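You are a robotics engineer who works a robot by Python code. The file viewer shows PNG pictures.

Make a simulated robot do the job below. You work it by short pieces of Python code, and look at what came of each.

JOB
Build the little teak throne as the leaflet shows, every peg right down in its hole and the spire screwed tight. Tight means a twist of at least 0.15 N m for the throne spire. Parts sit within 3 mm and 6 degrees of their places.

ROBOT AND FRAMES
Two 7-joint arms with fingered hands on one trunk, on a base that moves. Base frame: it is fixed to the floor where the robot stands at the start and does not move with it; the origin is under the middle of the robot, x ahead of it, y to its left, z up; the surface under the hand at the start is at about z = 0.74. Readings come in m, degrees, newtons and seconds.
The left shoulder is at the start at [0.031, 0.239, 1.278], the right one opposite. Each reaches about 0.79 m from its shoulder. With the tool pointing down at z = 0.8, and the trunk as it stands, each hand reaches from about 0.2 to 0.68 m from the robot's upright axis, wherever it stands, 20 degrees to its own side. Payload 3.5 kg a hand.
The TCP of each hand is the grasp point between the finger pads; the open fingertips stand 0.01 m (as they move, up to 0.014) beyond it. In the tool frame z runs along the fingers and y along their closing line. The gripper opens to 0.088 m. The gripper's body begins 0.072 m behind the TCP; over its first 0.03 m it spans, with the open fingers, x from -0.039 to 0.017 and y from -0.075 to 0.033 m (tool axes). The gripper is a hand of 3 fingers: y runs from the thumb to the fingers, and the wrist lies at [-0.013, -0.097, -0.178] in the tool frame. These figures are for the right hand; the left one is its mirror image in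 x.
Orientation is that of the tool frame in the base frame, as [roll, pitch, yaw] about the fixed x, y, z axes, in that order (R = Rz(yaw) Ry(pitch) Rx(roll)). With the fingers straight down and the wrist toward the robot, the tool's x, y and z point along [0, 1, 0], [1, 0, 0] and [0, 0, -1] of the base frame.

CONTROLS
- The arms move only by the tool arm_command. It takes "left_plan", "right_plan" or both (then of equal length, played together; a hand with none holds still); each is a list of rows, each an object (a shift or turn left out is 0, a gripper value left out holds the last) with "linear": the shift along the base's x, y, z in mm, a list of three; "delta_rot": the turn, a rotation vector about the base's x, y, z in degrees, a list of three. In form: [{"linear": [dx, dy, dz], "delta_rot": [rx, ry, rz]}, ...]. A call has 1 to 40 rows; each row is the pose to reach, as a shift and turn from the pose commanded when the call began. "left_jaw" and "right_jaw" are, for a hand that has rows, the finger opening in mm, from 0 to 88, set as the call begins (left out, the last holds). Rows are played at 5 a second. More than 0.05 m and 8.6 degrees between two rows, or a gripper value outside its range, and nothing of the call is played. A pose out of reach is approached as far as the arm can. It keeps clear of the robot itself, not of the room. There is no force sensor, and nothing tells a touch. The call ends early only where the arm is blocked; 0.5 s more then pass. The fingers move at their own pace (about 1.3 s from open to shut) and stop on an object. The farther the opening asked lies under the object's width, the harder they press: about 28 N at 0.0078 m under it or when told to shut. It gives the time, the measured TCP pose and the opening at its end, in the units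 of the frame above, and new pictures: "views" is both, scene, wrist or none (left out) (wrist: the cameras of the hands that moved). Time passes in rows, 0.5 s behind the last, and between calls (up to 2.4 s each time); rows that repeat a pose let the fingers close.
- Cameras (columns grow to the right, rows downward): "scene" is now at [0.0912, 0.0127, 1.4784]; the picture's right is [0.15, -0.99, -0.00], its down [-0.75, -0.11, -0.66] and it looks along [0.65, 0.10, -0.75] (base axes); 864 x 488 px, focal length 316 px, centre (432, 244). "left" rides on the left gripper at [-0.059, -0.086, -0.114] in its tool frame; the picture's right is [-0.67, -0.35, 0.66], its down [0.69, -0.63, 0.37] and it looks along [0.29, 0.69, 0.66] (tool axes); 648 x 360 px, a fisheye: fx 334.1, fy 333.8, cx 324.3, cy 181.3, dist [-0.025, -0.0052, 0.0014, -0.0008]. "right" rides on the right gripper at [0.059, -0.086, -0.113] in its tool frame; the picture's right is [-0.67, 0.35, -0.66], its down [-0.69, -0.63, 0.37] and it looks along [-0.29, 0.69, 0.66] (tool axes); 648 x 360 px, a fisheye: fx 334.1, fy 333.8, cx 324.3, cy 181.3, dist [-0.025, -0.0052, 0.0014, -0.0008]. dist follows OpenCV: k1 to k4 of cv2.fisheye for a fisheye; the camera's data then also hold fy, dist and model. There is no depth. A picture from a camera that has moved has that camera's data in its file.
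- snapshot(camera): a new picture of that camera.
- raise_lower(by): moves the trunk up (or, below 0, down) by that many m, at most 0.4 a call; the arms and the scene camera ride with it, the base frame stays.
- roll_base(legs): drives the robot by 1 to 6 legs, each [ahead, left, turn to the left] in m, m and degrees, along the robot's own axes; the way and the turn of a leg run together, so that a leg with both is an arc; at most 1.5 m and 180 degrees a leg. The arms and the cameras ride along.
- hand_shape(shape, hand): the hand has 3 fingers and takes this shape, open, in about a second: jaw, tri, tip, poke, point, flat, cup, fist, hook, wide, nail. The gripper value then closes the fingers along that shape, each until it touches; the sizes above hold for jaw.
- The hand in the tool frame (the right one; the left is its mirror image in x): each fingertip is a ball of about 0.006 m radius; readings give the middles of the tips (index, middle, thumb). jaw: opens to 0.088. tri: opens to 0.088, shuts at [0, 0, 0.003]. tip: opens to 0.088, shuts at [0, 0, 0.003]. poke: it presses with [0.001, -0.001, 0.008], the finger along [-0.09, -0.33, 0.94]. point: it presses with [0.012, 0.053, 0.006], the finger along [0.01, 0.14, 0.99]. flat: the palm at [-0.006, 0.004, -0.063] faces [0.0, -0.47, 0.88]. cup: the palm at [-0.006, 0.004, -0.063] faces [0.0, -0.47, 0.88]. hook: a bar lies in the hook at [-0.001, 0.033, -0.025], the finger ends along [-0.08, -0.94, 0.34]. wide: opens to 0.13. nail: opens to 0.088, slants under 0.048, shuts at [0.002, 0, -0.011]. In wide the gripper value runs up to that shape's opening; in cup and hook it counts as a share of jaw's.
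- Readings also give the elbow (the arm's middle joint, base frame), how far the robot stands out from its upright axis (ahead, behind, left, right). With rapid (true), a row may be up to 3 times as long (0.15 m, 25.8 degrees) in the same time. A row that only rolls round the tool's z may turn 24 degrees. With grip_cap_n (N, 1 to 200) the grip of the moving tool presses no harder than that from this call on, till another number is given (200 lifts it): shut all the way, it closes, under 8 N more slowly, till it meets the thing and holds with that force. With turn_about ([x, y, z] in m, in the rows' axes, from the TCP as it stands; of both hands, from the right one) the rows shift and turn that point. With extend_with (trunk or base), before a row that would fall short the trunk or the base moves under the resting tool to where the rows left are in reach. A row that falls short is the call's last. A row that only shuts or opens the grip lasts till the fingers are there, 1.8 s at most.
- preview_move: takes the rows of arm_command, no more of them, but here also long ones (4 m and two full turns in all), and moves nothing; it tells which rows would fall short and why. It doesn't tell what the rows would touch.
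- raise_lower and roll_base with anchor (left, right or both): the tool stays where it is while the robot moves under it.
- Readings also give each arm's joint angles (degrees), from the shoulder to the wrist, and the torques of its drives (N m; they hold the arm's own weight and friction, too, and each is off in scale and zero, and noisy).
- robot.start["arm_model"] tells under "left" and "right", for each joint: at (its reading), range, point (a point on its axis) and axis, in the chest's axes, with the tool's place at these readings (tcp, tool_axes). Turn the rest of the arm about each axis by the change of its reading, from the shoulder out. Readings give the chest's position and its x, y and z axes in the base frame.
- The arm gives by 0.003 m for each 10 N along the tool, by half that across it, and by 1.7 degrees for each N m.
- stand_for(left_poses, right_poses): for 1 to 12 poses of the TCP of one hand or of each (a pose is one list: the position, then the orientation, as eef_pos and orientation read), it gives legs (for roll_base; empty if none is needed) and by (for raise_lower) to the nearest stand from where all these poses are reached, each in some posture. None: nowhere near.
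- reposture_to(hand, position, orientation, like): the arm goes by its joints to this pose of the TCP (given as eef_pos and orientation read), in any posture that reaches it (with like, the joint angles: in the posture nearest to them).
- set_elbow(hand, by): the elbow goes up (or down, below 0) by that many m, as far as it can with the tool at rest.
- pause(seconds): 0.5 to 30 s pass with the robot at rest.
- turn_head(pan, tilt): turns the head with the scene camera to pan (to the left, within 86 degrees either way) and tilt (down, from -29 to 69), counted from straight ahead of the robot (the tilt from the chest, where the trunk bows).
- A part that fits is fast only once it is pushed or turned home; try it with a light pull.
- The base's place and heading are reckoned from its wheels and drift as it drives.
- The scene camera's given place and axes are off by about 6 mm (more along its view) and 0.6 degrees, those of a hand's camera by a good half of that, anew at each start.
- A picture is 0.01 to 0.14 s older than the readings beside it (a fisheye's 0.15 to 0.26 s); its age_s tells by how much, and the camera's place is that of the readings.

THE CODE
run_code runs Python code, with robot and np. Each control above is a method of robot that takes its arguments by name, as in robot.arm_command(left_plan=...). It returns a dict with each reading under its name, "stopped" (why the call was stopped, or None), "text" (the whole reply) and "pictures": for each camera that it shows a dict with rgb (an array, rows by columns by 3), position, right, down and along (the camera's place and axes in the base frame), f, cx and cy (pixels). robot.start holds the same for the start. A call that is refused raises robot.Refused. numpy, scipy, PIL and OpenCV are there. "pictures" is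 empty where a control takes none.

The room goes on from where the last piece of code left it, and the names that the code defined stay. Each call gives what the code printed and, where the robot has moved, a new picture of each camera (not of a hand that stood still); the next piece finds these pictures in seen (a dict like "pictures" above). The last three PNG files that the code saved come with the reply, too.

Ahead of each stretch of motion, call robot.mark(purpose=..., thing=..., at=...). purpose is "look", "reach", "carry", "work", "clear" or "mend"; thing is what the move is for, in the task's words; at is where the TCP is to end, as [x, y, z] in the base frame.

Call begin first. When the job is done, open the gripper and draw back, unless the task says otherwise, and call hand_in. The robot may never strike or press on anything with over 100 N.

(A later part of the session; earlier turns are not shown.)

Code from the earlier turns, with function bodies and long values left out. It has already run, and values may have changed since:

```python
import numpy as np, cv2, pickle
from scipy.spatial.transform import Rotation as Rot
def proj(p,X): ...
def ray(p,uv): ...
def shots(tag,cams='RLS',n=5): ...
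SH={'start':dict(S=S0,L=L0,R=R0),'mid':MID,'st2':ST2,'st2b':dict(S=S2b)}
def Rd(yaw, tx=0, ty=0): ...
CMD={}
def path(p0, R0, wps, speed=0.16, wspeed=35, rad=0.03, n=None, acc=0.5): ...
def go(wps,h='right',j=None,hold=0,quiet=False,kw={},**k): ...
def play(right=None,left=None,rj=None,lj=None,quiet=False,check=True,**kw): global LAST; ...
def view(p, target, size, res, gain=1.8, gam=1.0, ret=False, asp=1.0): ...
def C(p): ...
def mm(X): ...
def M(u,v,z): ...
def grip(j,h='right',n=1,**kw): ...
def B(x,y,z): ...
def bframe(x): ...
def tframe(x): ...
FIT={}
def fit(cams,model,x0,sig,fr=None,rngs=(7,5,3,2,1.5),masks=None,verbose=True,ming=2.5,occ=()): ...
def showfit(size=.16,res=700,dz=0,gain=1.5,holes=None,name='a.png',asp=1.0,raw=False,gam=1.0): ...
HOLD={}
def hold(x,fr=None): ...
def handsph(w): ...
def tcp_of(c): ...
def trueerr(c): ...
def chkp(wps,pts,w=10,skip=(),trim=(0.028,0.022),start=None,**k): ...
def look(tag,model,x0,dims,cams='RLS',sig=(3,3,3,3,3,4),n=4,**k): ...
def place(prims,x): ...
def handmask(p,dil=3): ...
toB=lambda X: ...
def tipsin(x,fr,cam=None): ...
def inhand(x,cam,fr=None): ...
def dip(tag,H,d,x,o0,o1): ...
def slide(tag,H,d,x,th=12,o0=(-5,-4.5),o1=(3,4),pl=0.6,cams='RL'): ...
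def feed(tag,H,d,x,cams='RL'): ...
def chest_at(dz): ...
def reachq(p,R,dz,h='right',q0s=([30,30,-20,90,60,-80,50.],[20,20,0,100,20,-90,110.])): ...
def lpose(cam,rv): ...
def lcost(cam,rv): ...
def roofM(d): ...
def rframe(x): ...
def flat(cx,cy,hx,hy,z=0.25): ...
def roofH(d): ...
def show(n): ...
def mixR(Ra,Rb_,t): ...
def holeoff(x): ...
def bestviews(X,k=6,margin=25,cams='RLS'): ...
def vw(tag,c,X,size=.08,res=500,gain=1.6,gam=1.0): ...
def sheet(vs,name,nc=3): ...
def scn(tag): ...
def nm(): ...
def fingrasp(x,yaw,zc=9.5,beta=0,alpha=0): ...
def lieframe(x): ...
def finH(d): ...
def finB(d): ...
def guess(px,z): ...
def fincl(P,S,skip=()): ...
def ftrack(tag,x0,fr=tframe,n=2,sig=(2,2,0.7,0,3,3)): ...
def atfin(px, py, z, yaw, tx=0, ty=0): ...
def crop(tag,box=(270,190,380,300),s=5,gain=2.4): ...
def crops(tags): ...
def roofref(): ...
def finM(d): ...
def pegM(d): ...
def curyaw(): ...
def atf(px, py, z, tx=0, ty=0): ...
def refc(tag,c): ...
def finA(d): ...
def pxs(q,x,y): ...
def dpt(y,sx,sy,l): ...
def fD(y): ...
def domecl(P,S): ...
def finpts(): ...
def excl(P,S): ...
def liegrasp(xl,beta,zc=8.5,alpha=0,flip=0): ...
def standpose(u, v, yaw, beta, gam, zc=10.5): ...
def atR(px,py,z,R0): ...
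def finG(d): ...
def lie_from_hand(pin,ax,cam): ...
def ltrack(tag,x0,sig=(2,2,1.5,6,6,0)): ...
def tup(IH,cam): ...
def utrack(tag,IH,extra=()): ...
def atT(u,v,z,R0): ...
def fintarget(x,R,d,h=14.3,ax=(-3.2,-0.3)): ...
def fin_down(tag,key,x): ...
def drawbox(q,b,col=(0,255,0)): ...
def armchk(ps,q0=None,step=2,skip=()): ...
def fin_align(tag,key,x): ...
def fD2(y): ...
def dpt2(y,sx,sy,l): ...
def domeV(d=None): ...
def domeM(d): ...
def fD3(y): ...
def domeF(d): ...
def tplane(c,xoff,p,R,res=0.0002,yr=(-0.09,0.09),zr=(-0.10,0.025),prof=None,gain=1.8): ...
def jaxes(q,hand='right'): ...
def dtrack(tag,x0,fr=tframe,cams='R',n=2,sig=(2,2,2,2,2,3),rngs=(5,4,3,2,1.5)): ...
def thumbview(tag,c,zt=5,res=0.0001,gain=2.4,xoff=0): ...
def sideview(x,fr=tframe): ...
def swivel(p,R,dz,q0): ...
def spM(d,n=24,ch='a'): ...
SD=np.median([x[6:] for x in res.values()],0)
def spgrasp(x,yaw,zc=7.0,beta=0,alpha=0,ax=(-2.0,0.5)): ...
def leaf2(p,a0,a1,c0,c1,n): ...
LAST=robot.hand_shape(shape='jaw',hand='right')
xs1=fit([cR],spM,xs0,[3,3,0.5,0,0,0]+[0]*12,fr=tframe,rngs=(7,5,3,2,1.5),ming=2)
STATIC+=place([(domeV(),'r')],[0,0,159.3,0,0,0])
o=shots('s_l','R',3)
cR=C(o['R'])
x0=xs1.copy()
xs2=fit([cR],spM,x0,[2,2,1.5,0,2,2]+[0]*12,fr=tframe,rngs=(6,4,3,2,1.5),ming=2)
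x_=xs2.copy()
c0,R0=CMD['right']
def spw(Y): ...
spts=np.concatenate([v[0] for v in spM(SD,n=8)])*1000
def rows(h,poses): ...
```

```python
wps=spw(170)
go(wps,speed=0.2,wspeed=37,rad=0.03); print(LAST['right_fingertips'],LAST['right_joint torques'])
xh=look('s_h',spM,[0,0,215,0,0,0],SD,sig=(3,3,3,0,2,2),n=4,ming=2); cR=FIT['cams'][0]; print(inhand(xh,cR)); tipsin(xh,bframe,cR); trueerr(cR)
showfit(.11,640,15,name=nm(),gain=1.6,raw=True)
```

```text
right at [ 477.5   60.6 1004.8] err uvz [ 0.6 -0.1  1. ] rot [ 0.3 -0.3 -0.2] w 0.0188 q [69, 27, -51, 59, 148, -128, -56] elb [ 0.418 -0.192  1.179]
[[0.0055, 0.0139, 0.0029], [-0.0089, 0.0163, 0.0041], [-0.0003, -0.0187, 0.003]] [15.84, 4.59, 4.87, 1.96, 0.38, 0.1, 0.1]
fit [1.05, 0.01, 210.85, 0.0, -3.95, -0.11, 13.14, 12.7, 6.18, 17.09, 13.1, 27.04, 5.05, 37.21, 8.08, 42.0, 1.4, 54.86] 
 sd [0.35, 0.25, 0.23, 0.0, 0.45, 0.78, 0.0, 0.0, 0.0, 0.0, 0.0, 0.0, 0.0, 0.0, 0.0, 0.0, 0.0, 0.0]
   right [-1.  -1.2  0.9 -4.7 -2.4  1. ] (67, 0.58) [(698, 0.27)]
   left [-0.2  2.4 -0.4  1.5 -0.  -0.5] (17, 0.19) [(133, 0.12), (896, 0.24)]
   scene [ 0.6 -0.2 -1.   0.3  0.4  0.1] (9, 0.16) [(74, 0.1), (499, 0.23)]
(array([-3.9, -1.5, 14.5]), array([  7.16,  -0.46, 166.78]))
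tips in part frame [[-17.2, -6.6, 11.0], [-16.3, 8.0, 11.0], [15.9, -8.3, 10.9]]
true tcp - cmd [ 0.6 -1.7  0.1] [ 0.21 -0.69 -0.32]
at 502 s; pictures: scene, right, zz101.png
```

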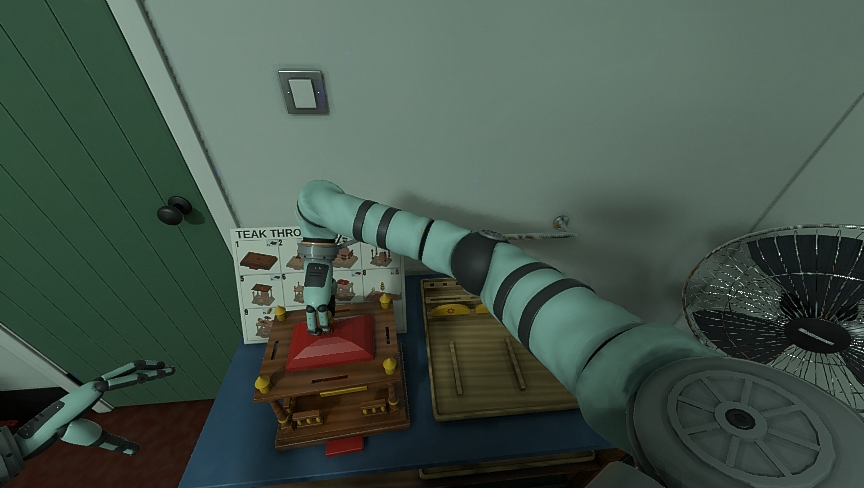

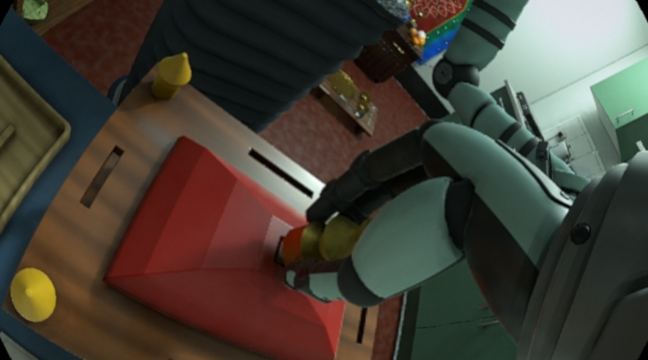

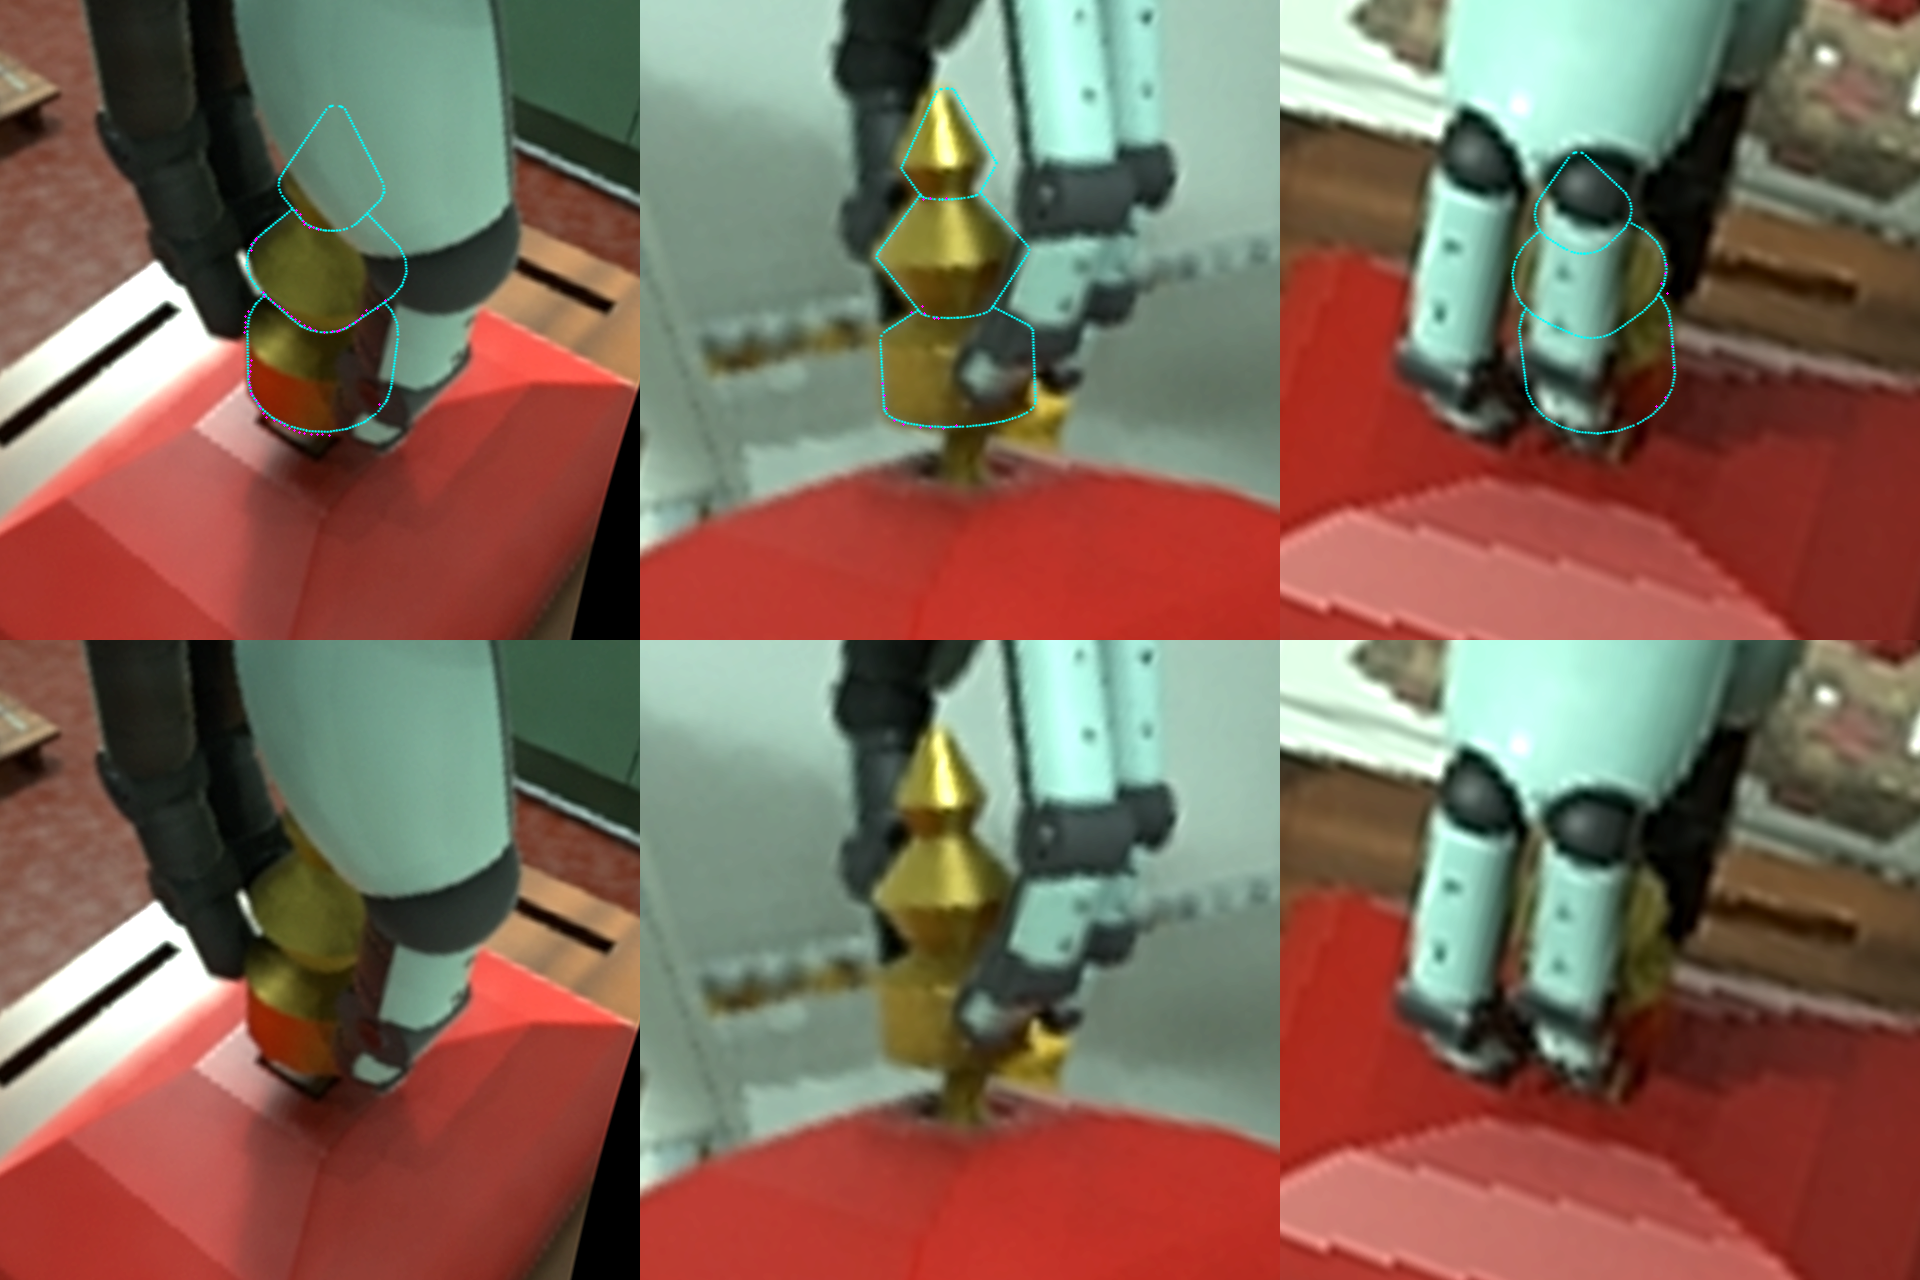

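```python
cs=FIT['cams']; cR,cL,cS=cs
def goldmask(c,X,r=0.06):
    # keep gold and its near surroundings that are not dark finger parts
    im=cv2.GaussianBlur(c['rgb'],(0,0),0.7).astype(float); mx=im.max(2); g=(im[...,0]+im[...,1])/2-im[...,2]
    teal=(im[...,1]-im[...,0]>20)
    m=np.ones(im.shape[:2],np.uint8); return m
def polymask(c,q,polys):
    m=np.ones(c['rgb'].shape[:2],np.uint8)
    for P in polys: cv2.fillPoly(m,[np.round(proj(c,c['position']+ray(q,np.array(P,float)))).astype(np.int32)],0)
    return m
pos=bframe(xh)[0]+[0,0,0.015]
qL=view(cL,pos,.11,640,gain=1.6,ret=True); qR=view(cR,pos,.11,640,gain=1.6,ret=True)
mL=polymask(cL,qL,[[(372,0),(372,235),(345,300),(305,370),(320,410),(400,415),(430,460),(640,460),(640,0)]])
mR=polymask(cR,qR,[[(230,0),(265,150),(300,205),(362,262),(335,370),(345,450),(640,450),(640,0)]])
def spA(d): return [(v[0],'g') for v in spM(d)]
xh1=fit([cR,cL],spA,xh,[2,2,2,0,4,4]+[0]*12,rngs=(4,3,2,1.5),masks=[mR,mL],ming=2); print(inhand(xh1,cR)); tipsin(xh1,bframe,cR)
showfit(.09,800,20,name=nm(),gain=1.6,raw=False)
```

```text
fit [1.71, -0.38, 210.83, 0.0, -4.96, 0.07, 13.14, 12.7, 6.18, 17.09, 13.1, 27.04, 5.05, 37.21, 8.08, 42.0, 1.4, 54.86] 
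 sd [0.24, 0.18, 0.17, 0.0, 0.41, 0.63, 0.0, 0.0, 0.0, 0.0, 0.0, 0.0, 0.0, 0.0, 0.0, 0.0, 0.0, 0.0] [(76, 0.33), (51, 0.28)]
(array([-3.6, -2.3, 14.5]), array([  8.65,  -0.37, 166.71]))
tips in part frame [[-17.9, -6.4, 10.9], [-17.0, 8.2, 11.2], [15.2, -8.1, 10.8]]
at 502 s; pictures: zz102.png
```

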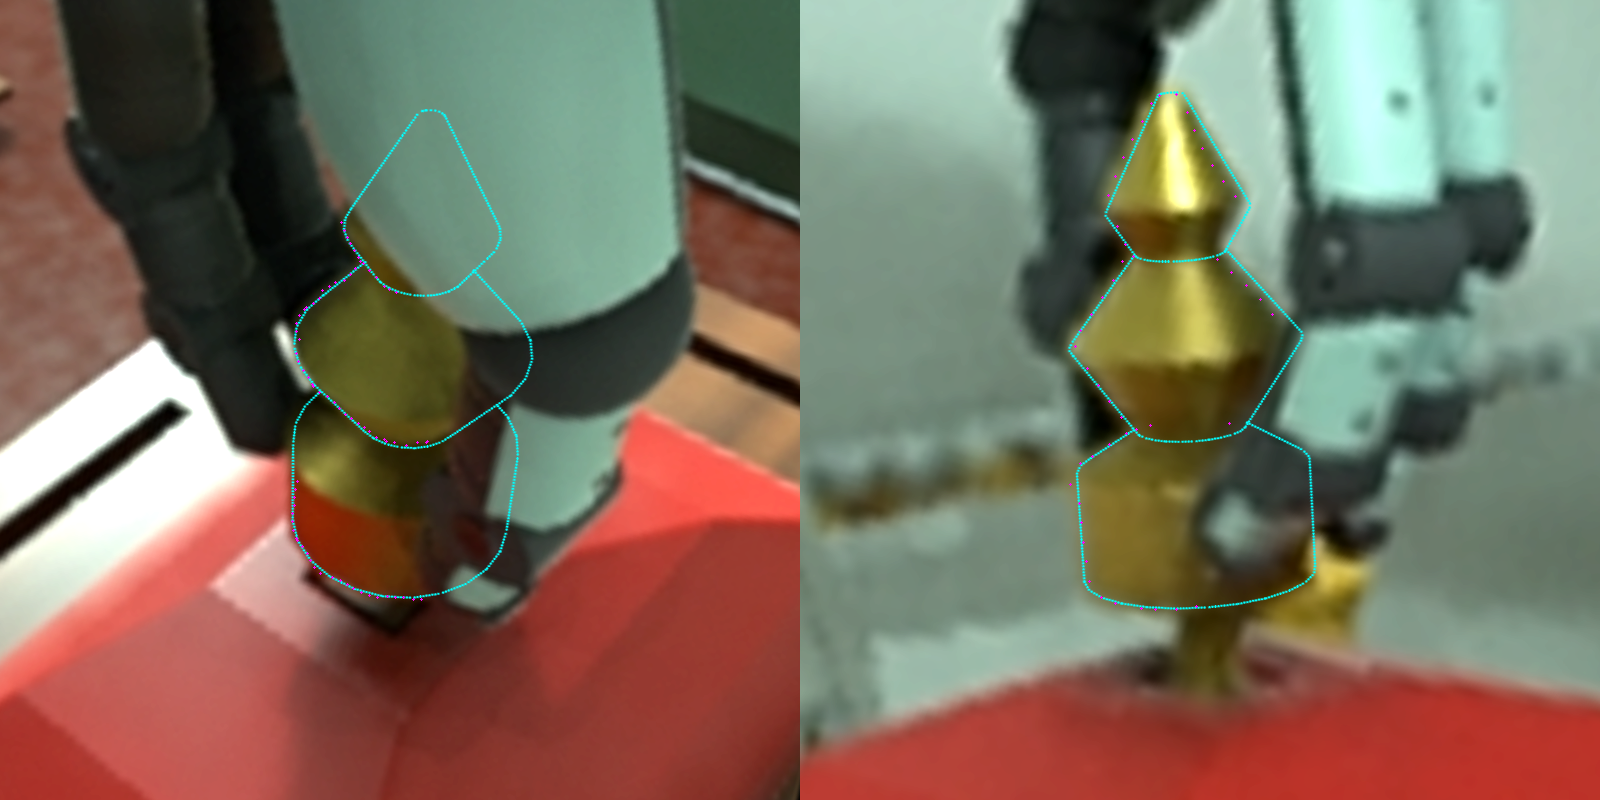

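```python
x_=xh1.copy(); x_[:2]=[1.8,-0.1]; x_[4]=-4.6; hold(x_)
R0=CMD['right'][1]; p1,R1=atR(0,0,211.8,R0); p2,R2=atR(0,0,207,R0)
t0=np.array(LAST['right_joint torques'])
play(right=[(0.5*(CMD['right'][0]+p1)+[0,0,0.0005],mixR(R0,R1,0.6)),(p1,R1),(p1,R1)]+path(p1,R1,[(p2,R2)],n=3))
print(LAST['right_fingertips'],np.array(LAST['right_joint torques'])-t0)
def spmask(c,infl=0.5):
    # hide only what the fingers cover in front of the spire's axis
    p_,R_=tcp_of(C(SH[c['tag']]['R'])); S=handsph(max(SH[c['tag']]['R']['rd']['right_gripper_width']*1000,20)); P=p_+S[:,:3]@R_.T/1000
    m=np.ones(c['rgb'].shape[:2],np.uint8); d0=np.linalg.norm(B(0,0,225)-c['position'])
    for X,r in zip(P,S[:,3]):
        d=np.linalg.norm(X-c['position'])
        if d<d0+0.004 and (X-c['position'])@c['along']>0.03:
            q=proj(c,X); cv2.circle(m,(int(round(q[0])),int(round(q[1]))),int(round(c['f']*(r+infl)/1000/d))+1,0,-1)
    return m
def spfit(tag,x0,cams='RL',n=3,sig=(2,2,3,0,3,3),rngs=(5,4,3,2,1.5),show_=True):
    o=shots(tag,cams,n); cs=[refc(tag,c) for c in cams]
    ms=[handmask(c,1) if c['cam']=='right' else spmask(c) for c in cs]
    x=fit(cs,spA,np.r_[list(x0)[:6],SD],list(sig)+[0]*12,rngs=rngs,masks=ms,ming=2,verbose=False)
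    print('spire',x[:6].round(2),'sd',FIT['sd'][:6].round(2),[len(ob) for ob in FIT['obs']]); tipsin(x,bframe,cs[0])
    if show_: showfit(.09,800,20,name=nm(),gain=1.6,raw=False)
    return x
xs3=spfit('s_i',[0,0,208.5,0,0,0])
```

```text
part in tool [-2.5 -3.3 14.4] [  7.8  -1.3 167.1]
right at [476.8  59.9 999.8] err uvz [1.6 0.4 0. ] rot [ 0.2 -0.1 -0.2] w 0.0188 q [66, 29, -48, 62, 146, -126, -59] elb [ 0.418 -0.204  1.165]
[[0.0055, 0.0139, 0.0029], [-0.0089, 0.0163, 0.0041], [-0.0003, -0.0187, 0.003]] [ 0.02 -0.58  0.3  -0.02  0.16  0.07 -0.07]
spire [ -0.72  -0.21 208.64   0.    -0.45   0.59] sd [0.27 0.25 0.17 0.   0.46 0.64] [56, 46]
tips in part frame [[-17.2, -6.7, 10.9], [-16.3, 7.9, 11.2], [15.8, -8.4, 11.2]]
at 503 s; pictures: scene, right, zz103.png
```

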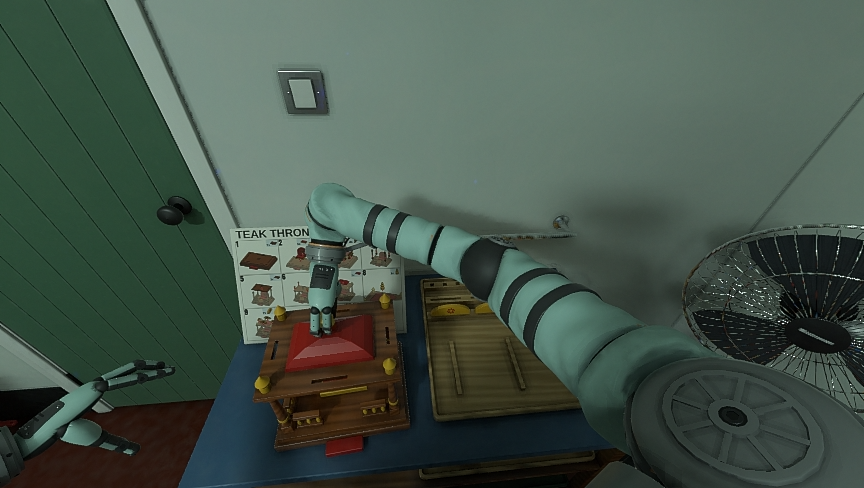

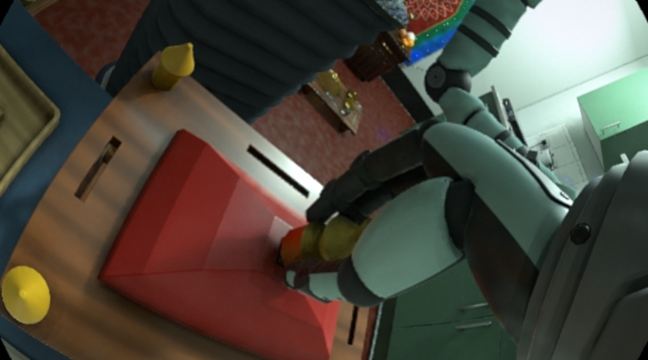

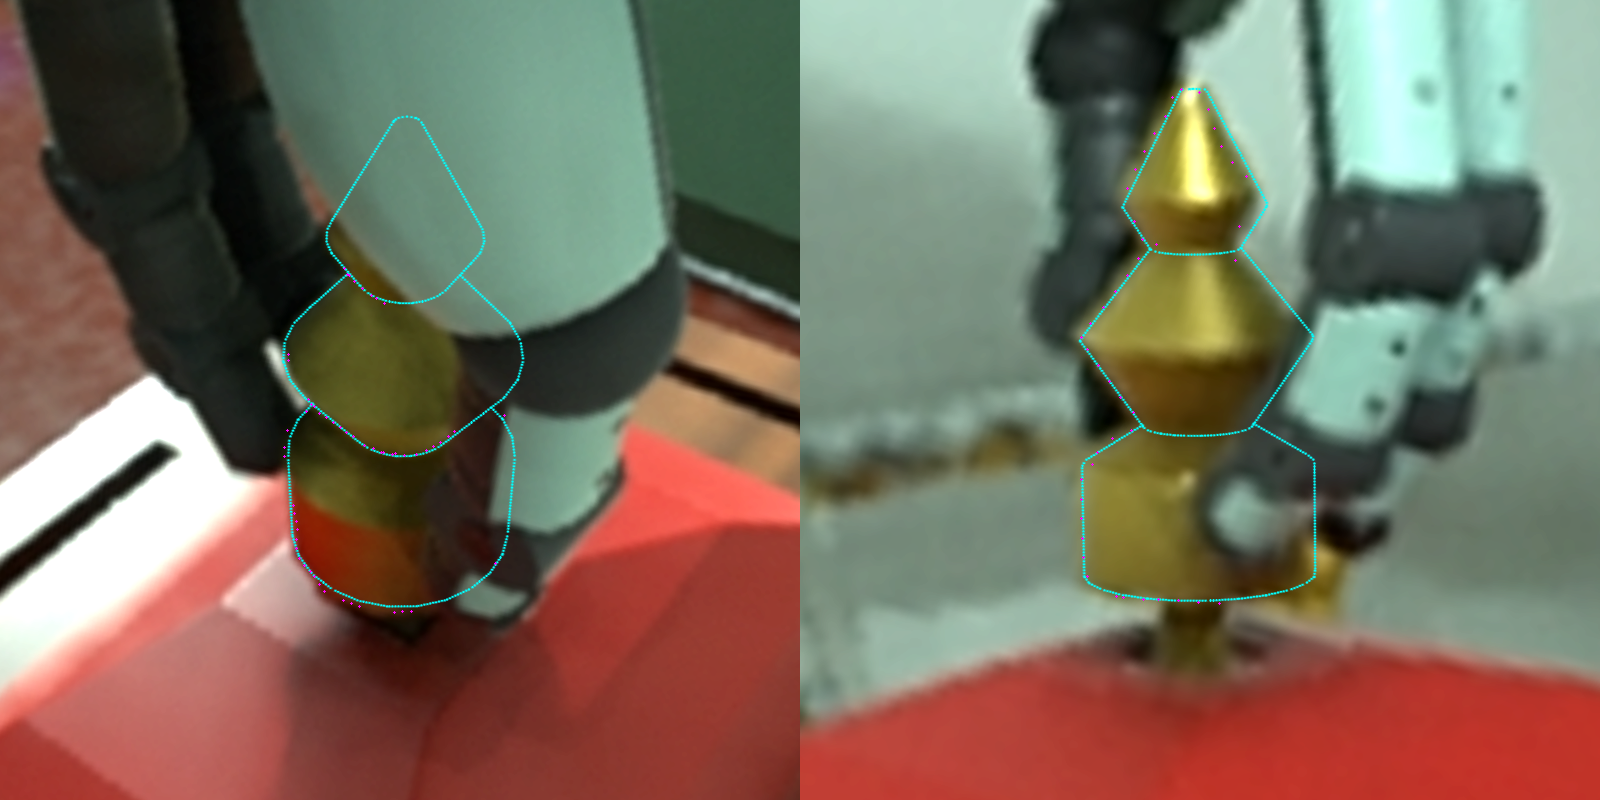

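```python
c0,R0=CMD['right']; t0=np.array(LAST['right_joint torques'])
go([(c0+M(0.4,0.1,-3.5),R0)],n=3); print(LAST['right_fingertips'],np.array(LAST['right_joint torques'])-t0)
xs4=spfit('s_i2',[0,0,206.5,0,0,0])
```

```text
right at [477.5  60.1 997.9] err uvz [1.9 0.4 1.6] rot [ 0.2 -0.1 -0.2] w 0.0188 q [66, 29, -48, 62, 145, -126, -60] elb [ 0.416 -0.202  1.165]
[[0.0055, 0.0139, 0.0029], [-0.0089, 0.0163, 0.0041], [-0.0003, -0.0187, 0.003]] [-1.11 -0.23 -0.47 -0.31 -0.16 -0.03  0.  ]
spire [  0.56  -0.72 204.4    0.    -2.39  -2.7 ] sd [0.25 0.22 0.15 0.   0.48 0.67] [69, 51]
tips in part frame [[-17.8, -6.5, 11.8], [-16.9, 8.1, 12.5], [15.2, -8.1, 10.1]]
at 504 s; pictures: scene, zz104.png
```

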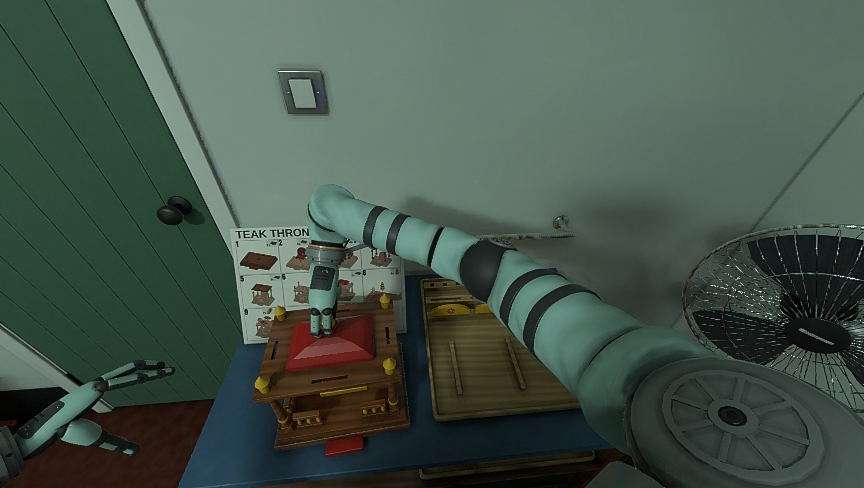

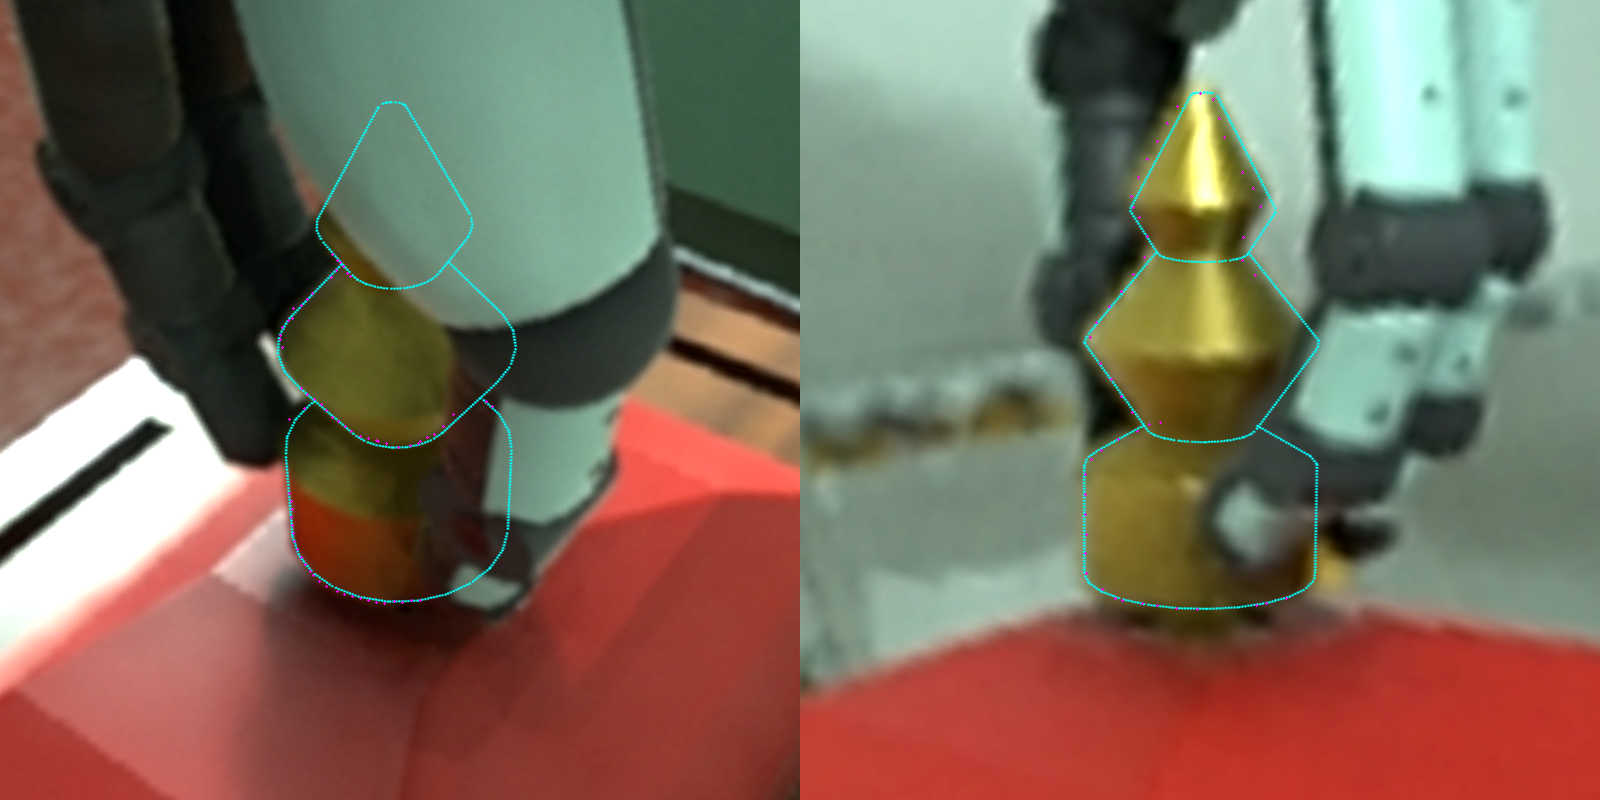

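```python
c0,R0=CMD['right']; h_=np.array([-3.6,-2.2,14.3])/1000
ax0=c0+R0@h_; print('axis in cmd frame',toB(ax0).round(2))
def Rz(a): return Rot.from_euler('z',a,degrees=True).as_matrix()
def ease(n,a=0.18):
    t=np.linspace(0,1,401); v=np.clip(np.minimum(t,1-t)/a,0,1)+0.03; c=np.cumsum(v); c=(c-c[0])/(c[-1]-c[0]); return np.interp(np.arange(1,n+1)/n,t,c)
def stroke(ax0,ax1,h,R0,ang,n,a=0.12):
    return [(ax0+(ax1-ax0)*s-Rz(ang*s)@R0@h,Rz(ang*s)@R0) for s in ease(n,a)]
axa=ax0+M(0,0,-1.3); axb=B(-1.7,0.5,0); axb[2]=axa[2]-0.001
ps=[(axa-R0@h_,R0)]+stroke(axa,axb,h_,R0,-180,25)
print(max(np.degrees(Rot.from_matrix(ps[i+1][1]@ps[i][1].T).magnitude()) for i in range(len(ps)-1)))
robot.mark(purpose="work",thing="spire",at=ps[-1][0].tolist())
play(right=ps); print(LAST['right_fingertips'],LAST['right_joint torques'])
xs5=spfit('s_t1',[0,0,203.5,0,0,0]); trueerr(FIT['cams'][0])
```

```text
axis in cmd frame [ -0.43   1.44 203.69]
8.149450549450629
right at [479.6  66.9 994.5] err uvz [-0.1 -0.8  0.5] rot [-0.3  0.2  0.1] w 0.0188 q [43, 5, -31, 96, 61, -164, 138] elb [ 0.313 -0.159  1.041]
[[0.0055, 0.0139, 0.0029], [-0.0089, 0.0163, 0.0041], [-0.0003, -0.0186, 0.0031]] [10.83, -0.84, 2.29, 4.12, -0.27, -0.21, 0.13]
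spire [  0.24  -0.4  202.9    0.     1.64   2.52] sd [0.31 0.28 0.37 0.   0.6  0.78] [75, 34]
tips in part frame [[17.1, 7.6, 9.6], [16.4, -7.0, 10.2], [-15.9, 8.6, 8.0]]
true tcp - cmd [ 1.9 -0.  -0.2] [-0.17  0.53  0.75]
at 510 s; pictures: scene, right, zz105.png
```

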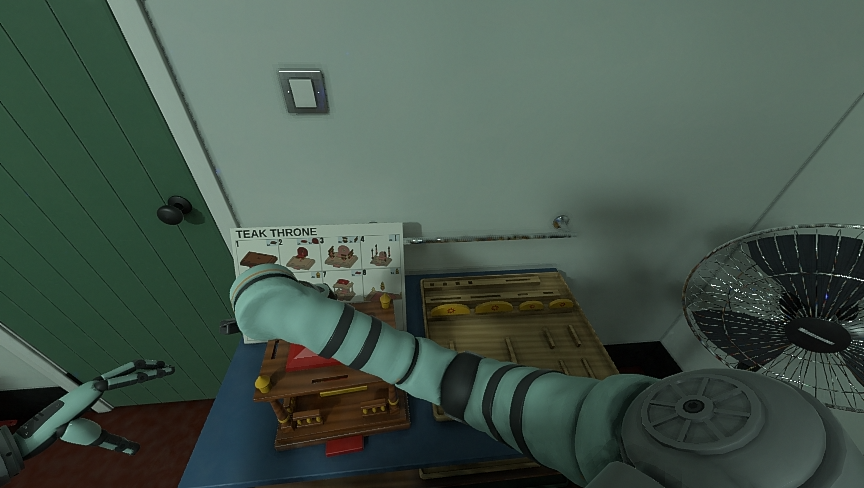

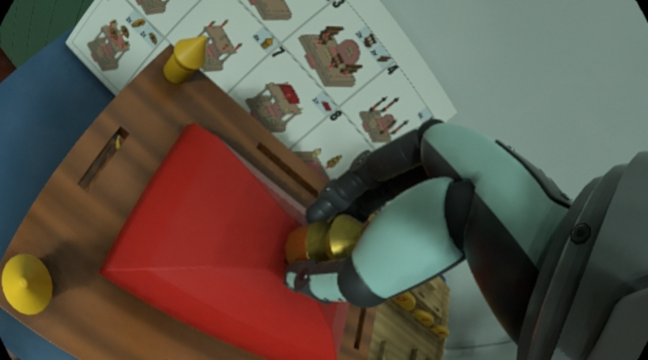

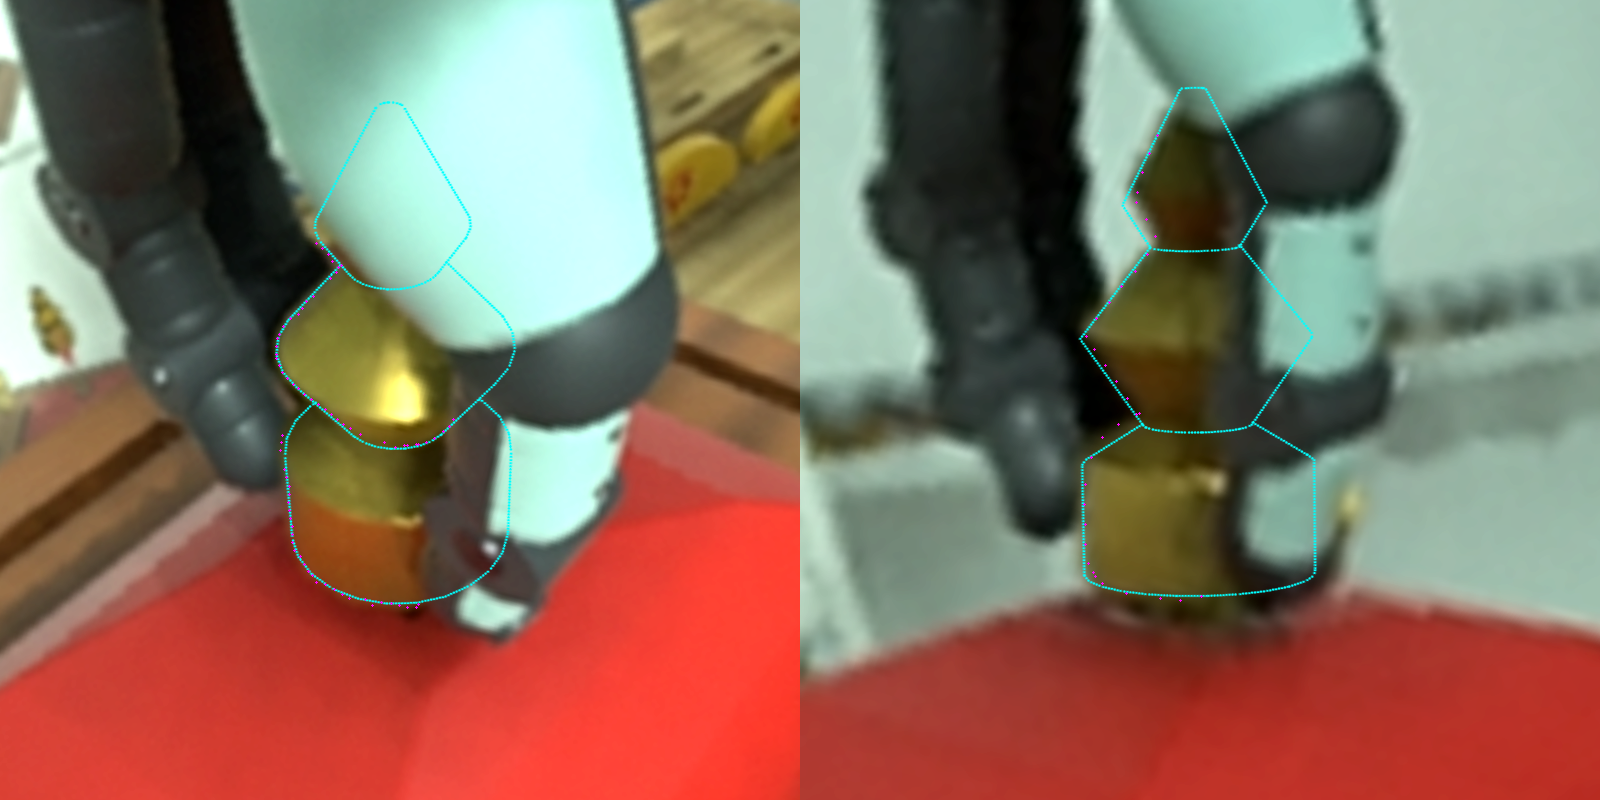

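```python
def E_(yaw): return M(*(np.array([1.8,-0.3,-0.2])+(np.array([0.9,-1.2,0.2])-np.array([1.8,-0.3,-0.2]))*np.clip(yaw/170,0,1.1)))
def sppose(yaw,zb,h=(-1.7,-1.5),zc=7.5):
    R=Rd(yaw); return B(0,0,zb+zc)-R@np.array([h[0],h[1],2.8])/1000-E_(yaw),R
def windback(y0,y1,zb,j=42,zc=7.5):
    c0,R0=CMD['right']; pa=B(0,0,zb+zc+2.8+0.7)-E_(90); pe,Re=sppose(y1,zb,zc=zc)
    ps=[(c0+[0,0,0.0005],R0),(0.5*(c0+pa),mixR(R0,Rd(y0+2),.6)),(pa,Rd(y0+6))]
    ps+=[(pa,Rd(y0+6+(y1-y0-11)*s)) for s in ease(13,0.2)]+[(pe,Re),(pe,Re)]
    robot.mark(purpose="reach",thing="spire",at=pe.tolist())
    play(right=ps,rj=j); print(LAST['right_fingertips'],LAST['right_joint torques'])
print(curyaw())
windback(-10,180,202.9)
xs6=spfit('s_w1',[0,0,203,0,0,0],sig=(2,2,3,0,1,1)); trueerr(FIT['cams'][0])
```

```text
-9.919999437337333
right at [476.6  63.3 993.6] err uvz [0.2 1.  2. ] rot [ 0.2 -0.1 -0. ] w 0.0419 q [70, 22, -50, 52, 150, -140, -59] elb [ 0.408 -0.165  1.175]
[[0.0048, 0.0272, 0.0038], [-0.0095, 0.0272, 0.0028], [0.0003, -0.0275, 0.0018]] [15.96, 3.37, 4.23, 2.11, 0.31, 0.23, 0.13]
spire [  0.19  -0.3  203.73   0.    -1.59  -1.06] sd [0.15 0.12 0.15 0.   0.26 0.32] [102, 60]
tips in part frame [[-29.7, -4.8, 5.6], [-29.0, 9.5, 6.9], [25.1, -2.9, 7.1]]
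true tcp - cmd [ 0.1 -1.1 -0.1] [-0.22 -0.5  -0.03]
at 515 s; pictures: scene, right, zz106.png
```

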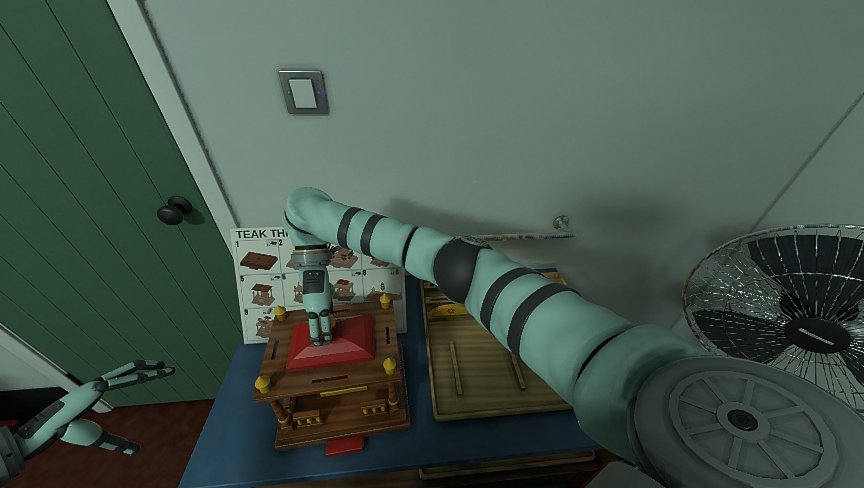

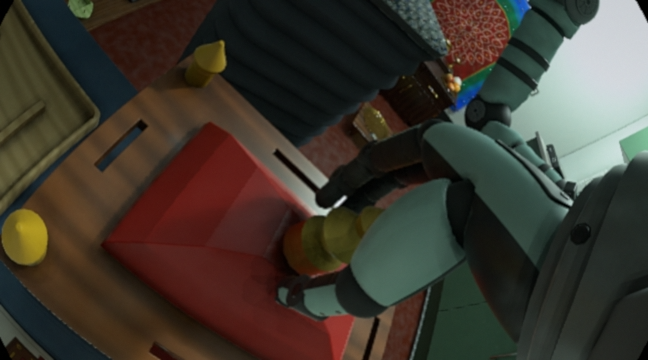

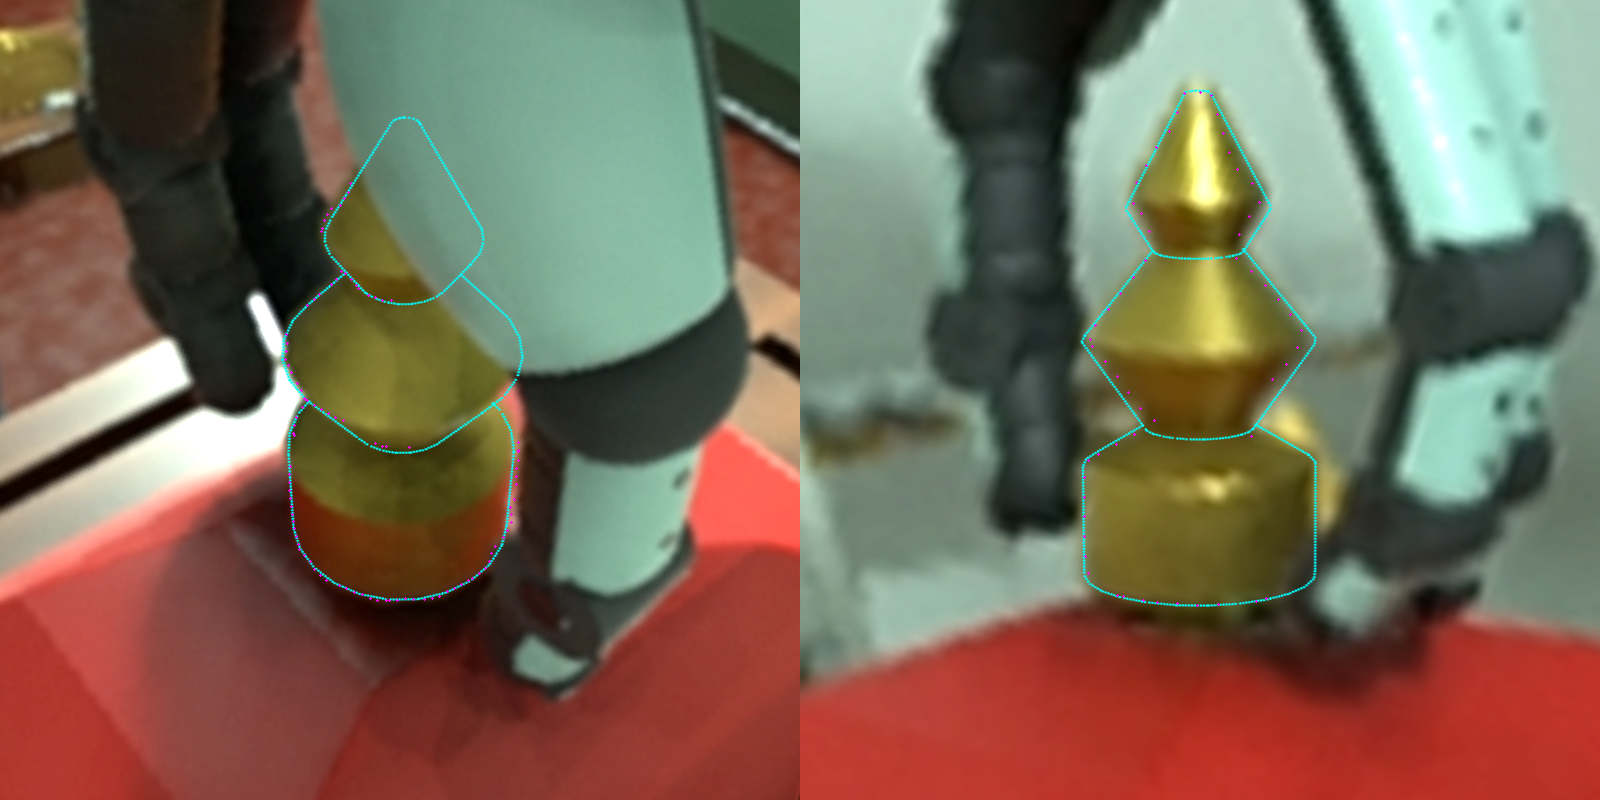

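```python
def spz(tag,z0,n=5):
    o=shots(tag,'RL',n); cs=[refc(tag,c) for c in 'RL']; ms=[handmask(cs[0],1),spmask(cs[1])]; out=[]
    for k in ([0,1],[1]):
        x=fit([cs[i] for i in k],spA,np.r_[0,0,z0,0,0,0,SD],[.5,.5,3,0,.3,.3]+[0]*12,rngs=(3,2,1.5),masks=[ms[i] for i in k],ming=2,verbose=False); out.append(x[:3].round(2))
        if len(k)==2: xx=x; F_=dict(FIT)
    FIT.update(F_); print(tag,'spire RL',out[0],'L',out[1]); return xx
def turn(y0,y1,zb,dz=0.8,press=0.8,j=19,cap=16,n=21,pre=3):
    c0,R0=CMD['right']; ps=[(c0,R0)]*(pre-1)+[(c0-[0,0,press/2000],R0)]
    pa,Ra=sppose(y0,zb); off=c0-pa
    for s in ease(n,0.14):
        p_,R_=sppose(y0+(y1-y0)*s,zb-press-dz*s); ps.append((p_+off*(1-s),R_))
    robot.mark(purpose="work",thing="spire",at=ps[-1][0].tolist())
    play(right=ps,rj=j,grip_cap_n=cap); print(LAST['right_fingertips'],LAST['right_joint torques'])
z1=spz('s_w1b',203.7)[2]
try: turn(180,0,202.9,n=18)
except robot.Refused as e:
    print('refused',e); turn(180,0,202.9,n=25)
xs7=spfit('s_t2',[0,0,203,0,0,0],sig=(2,2,3,0,1,1),show_=False); trueerr(FIT['cams'][0])
```

```text
s_w1b spire RL [  0.05  -0.04 203.61] L [  0.06  -0.08 203.23]
right at [478.8  65.3 992.5] err uvz [0.4 0.5 2.1] rot [-0.1  0.4  0. ] w 0.0206 q [46, 20, -41, 104, 66, -143, 130] elb [ 0.36  -0.217  1.066]
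[[0.0046, 0.0149, 0.0038], [-0.0085, 0.0162, 0.0026], [0.0005, -0.0182, 0.0032]] [11.53, 1.35, 4.17, 2.51, -0.31, -0.2, 0.18]
spire [  0.96  -0.47 202.76   0.     1.18   0.95] sd [0.34 0.18 0.3  0.   0.34 0.53] [54, 53]
tips in part frame [[15.4, 6.6, 5.8], [16.2, -6.5, 7.2], [-17.8, 4.0, 6.2]]
true tcp - cmd [1.6 0.1 0.6] [0.29 0.68 0.31]
at 520 s; pictures: scene, right
```

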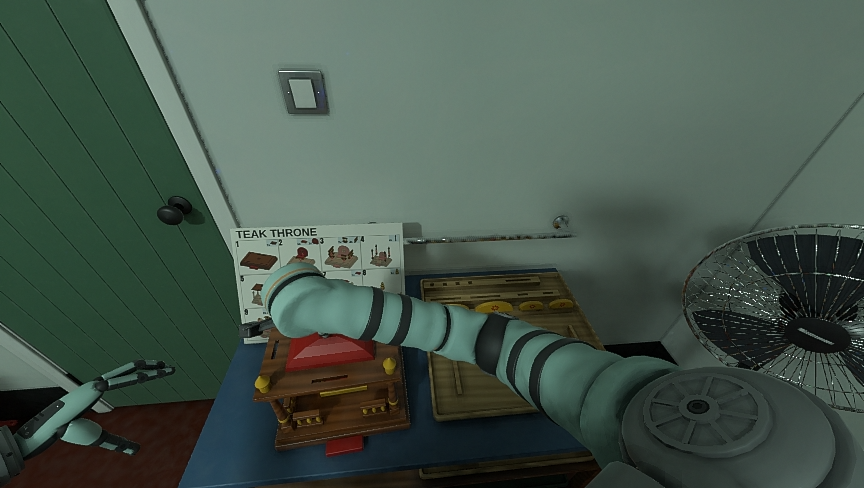

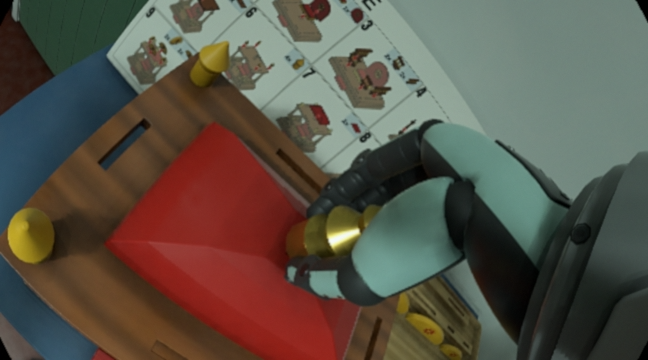

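```python
windback(0,180,202.6,zc=8.0)
z2=spz('s_w2',202.8)[2]; trueerr(FIT['cams'][0]); tipsin(FIT['x'],bframe,FIT['cams'][0])
def Lcrop(tags,X=None,size=.07,res=480):
    X=B(0,0,222) if X is None else X
    sheet([view(refc(t,'L'),X,size,res,gain=1.6,ret=True) for t in tags],nm(),min(4,len(tags)))
Lcrop(['s_i2','s_w1b','s_w2'])
```

```text
right at [477.3  63.7 992.2] err uvz [0.9 1.4 0.4] rot [0.3 0.  0.3] w 0.0396 q [71, 23, -51, 52, 150, -138, -60] elb [ 0.41  -0.169  1.176]
[[0.0051, 0.0277, 0.0029], [-0.0093, 0.0274, 0.0032], [-0.0004, -0.0279, 0.0025]] [15.71, 3.55, 4.26, 2.11, 0.18, 0.22, 0.19]
s_w2 spire RL [  0.21  -0.13 203.13] L [ -0.    -0.14 202.96]
true tcp - cmd [ 1.  -1.1  0.5] [ 0.16 -0.36 -0.3 ]
tips in part frame [[-29.5, -5.1, 7.5], [-28.4, 9.3, 7.3], [26.3, -2.5, 8.1]]
at 525 s; pictures: scene, right, zz107.png
```

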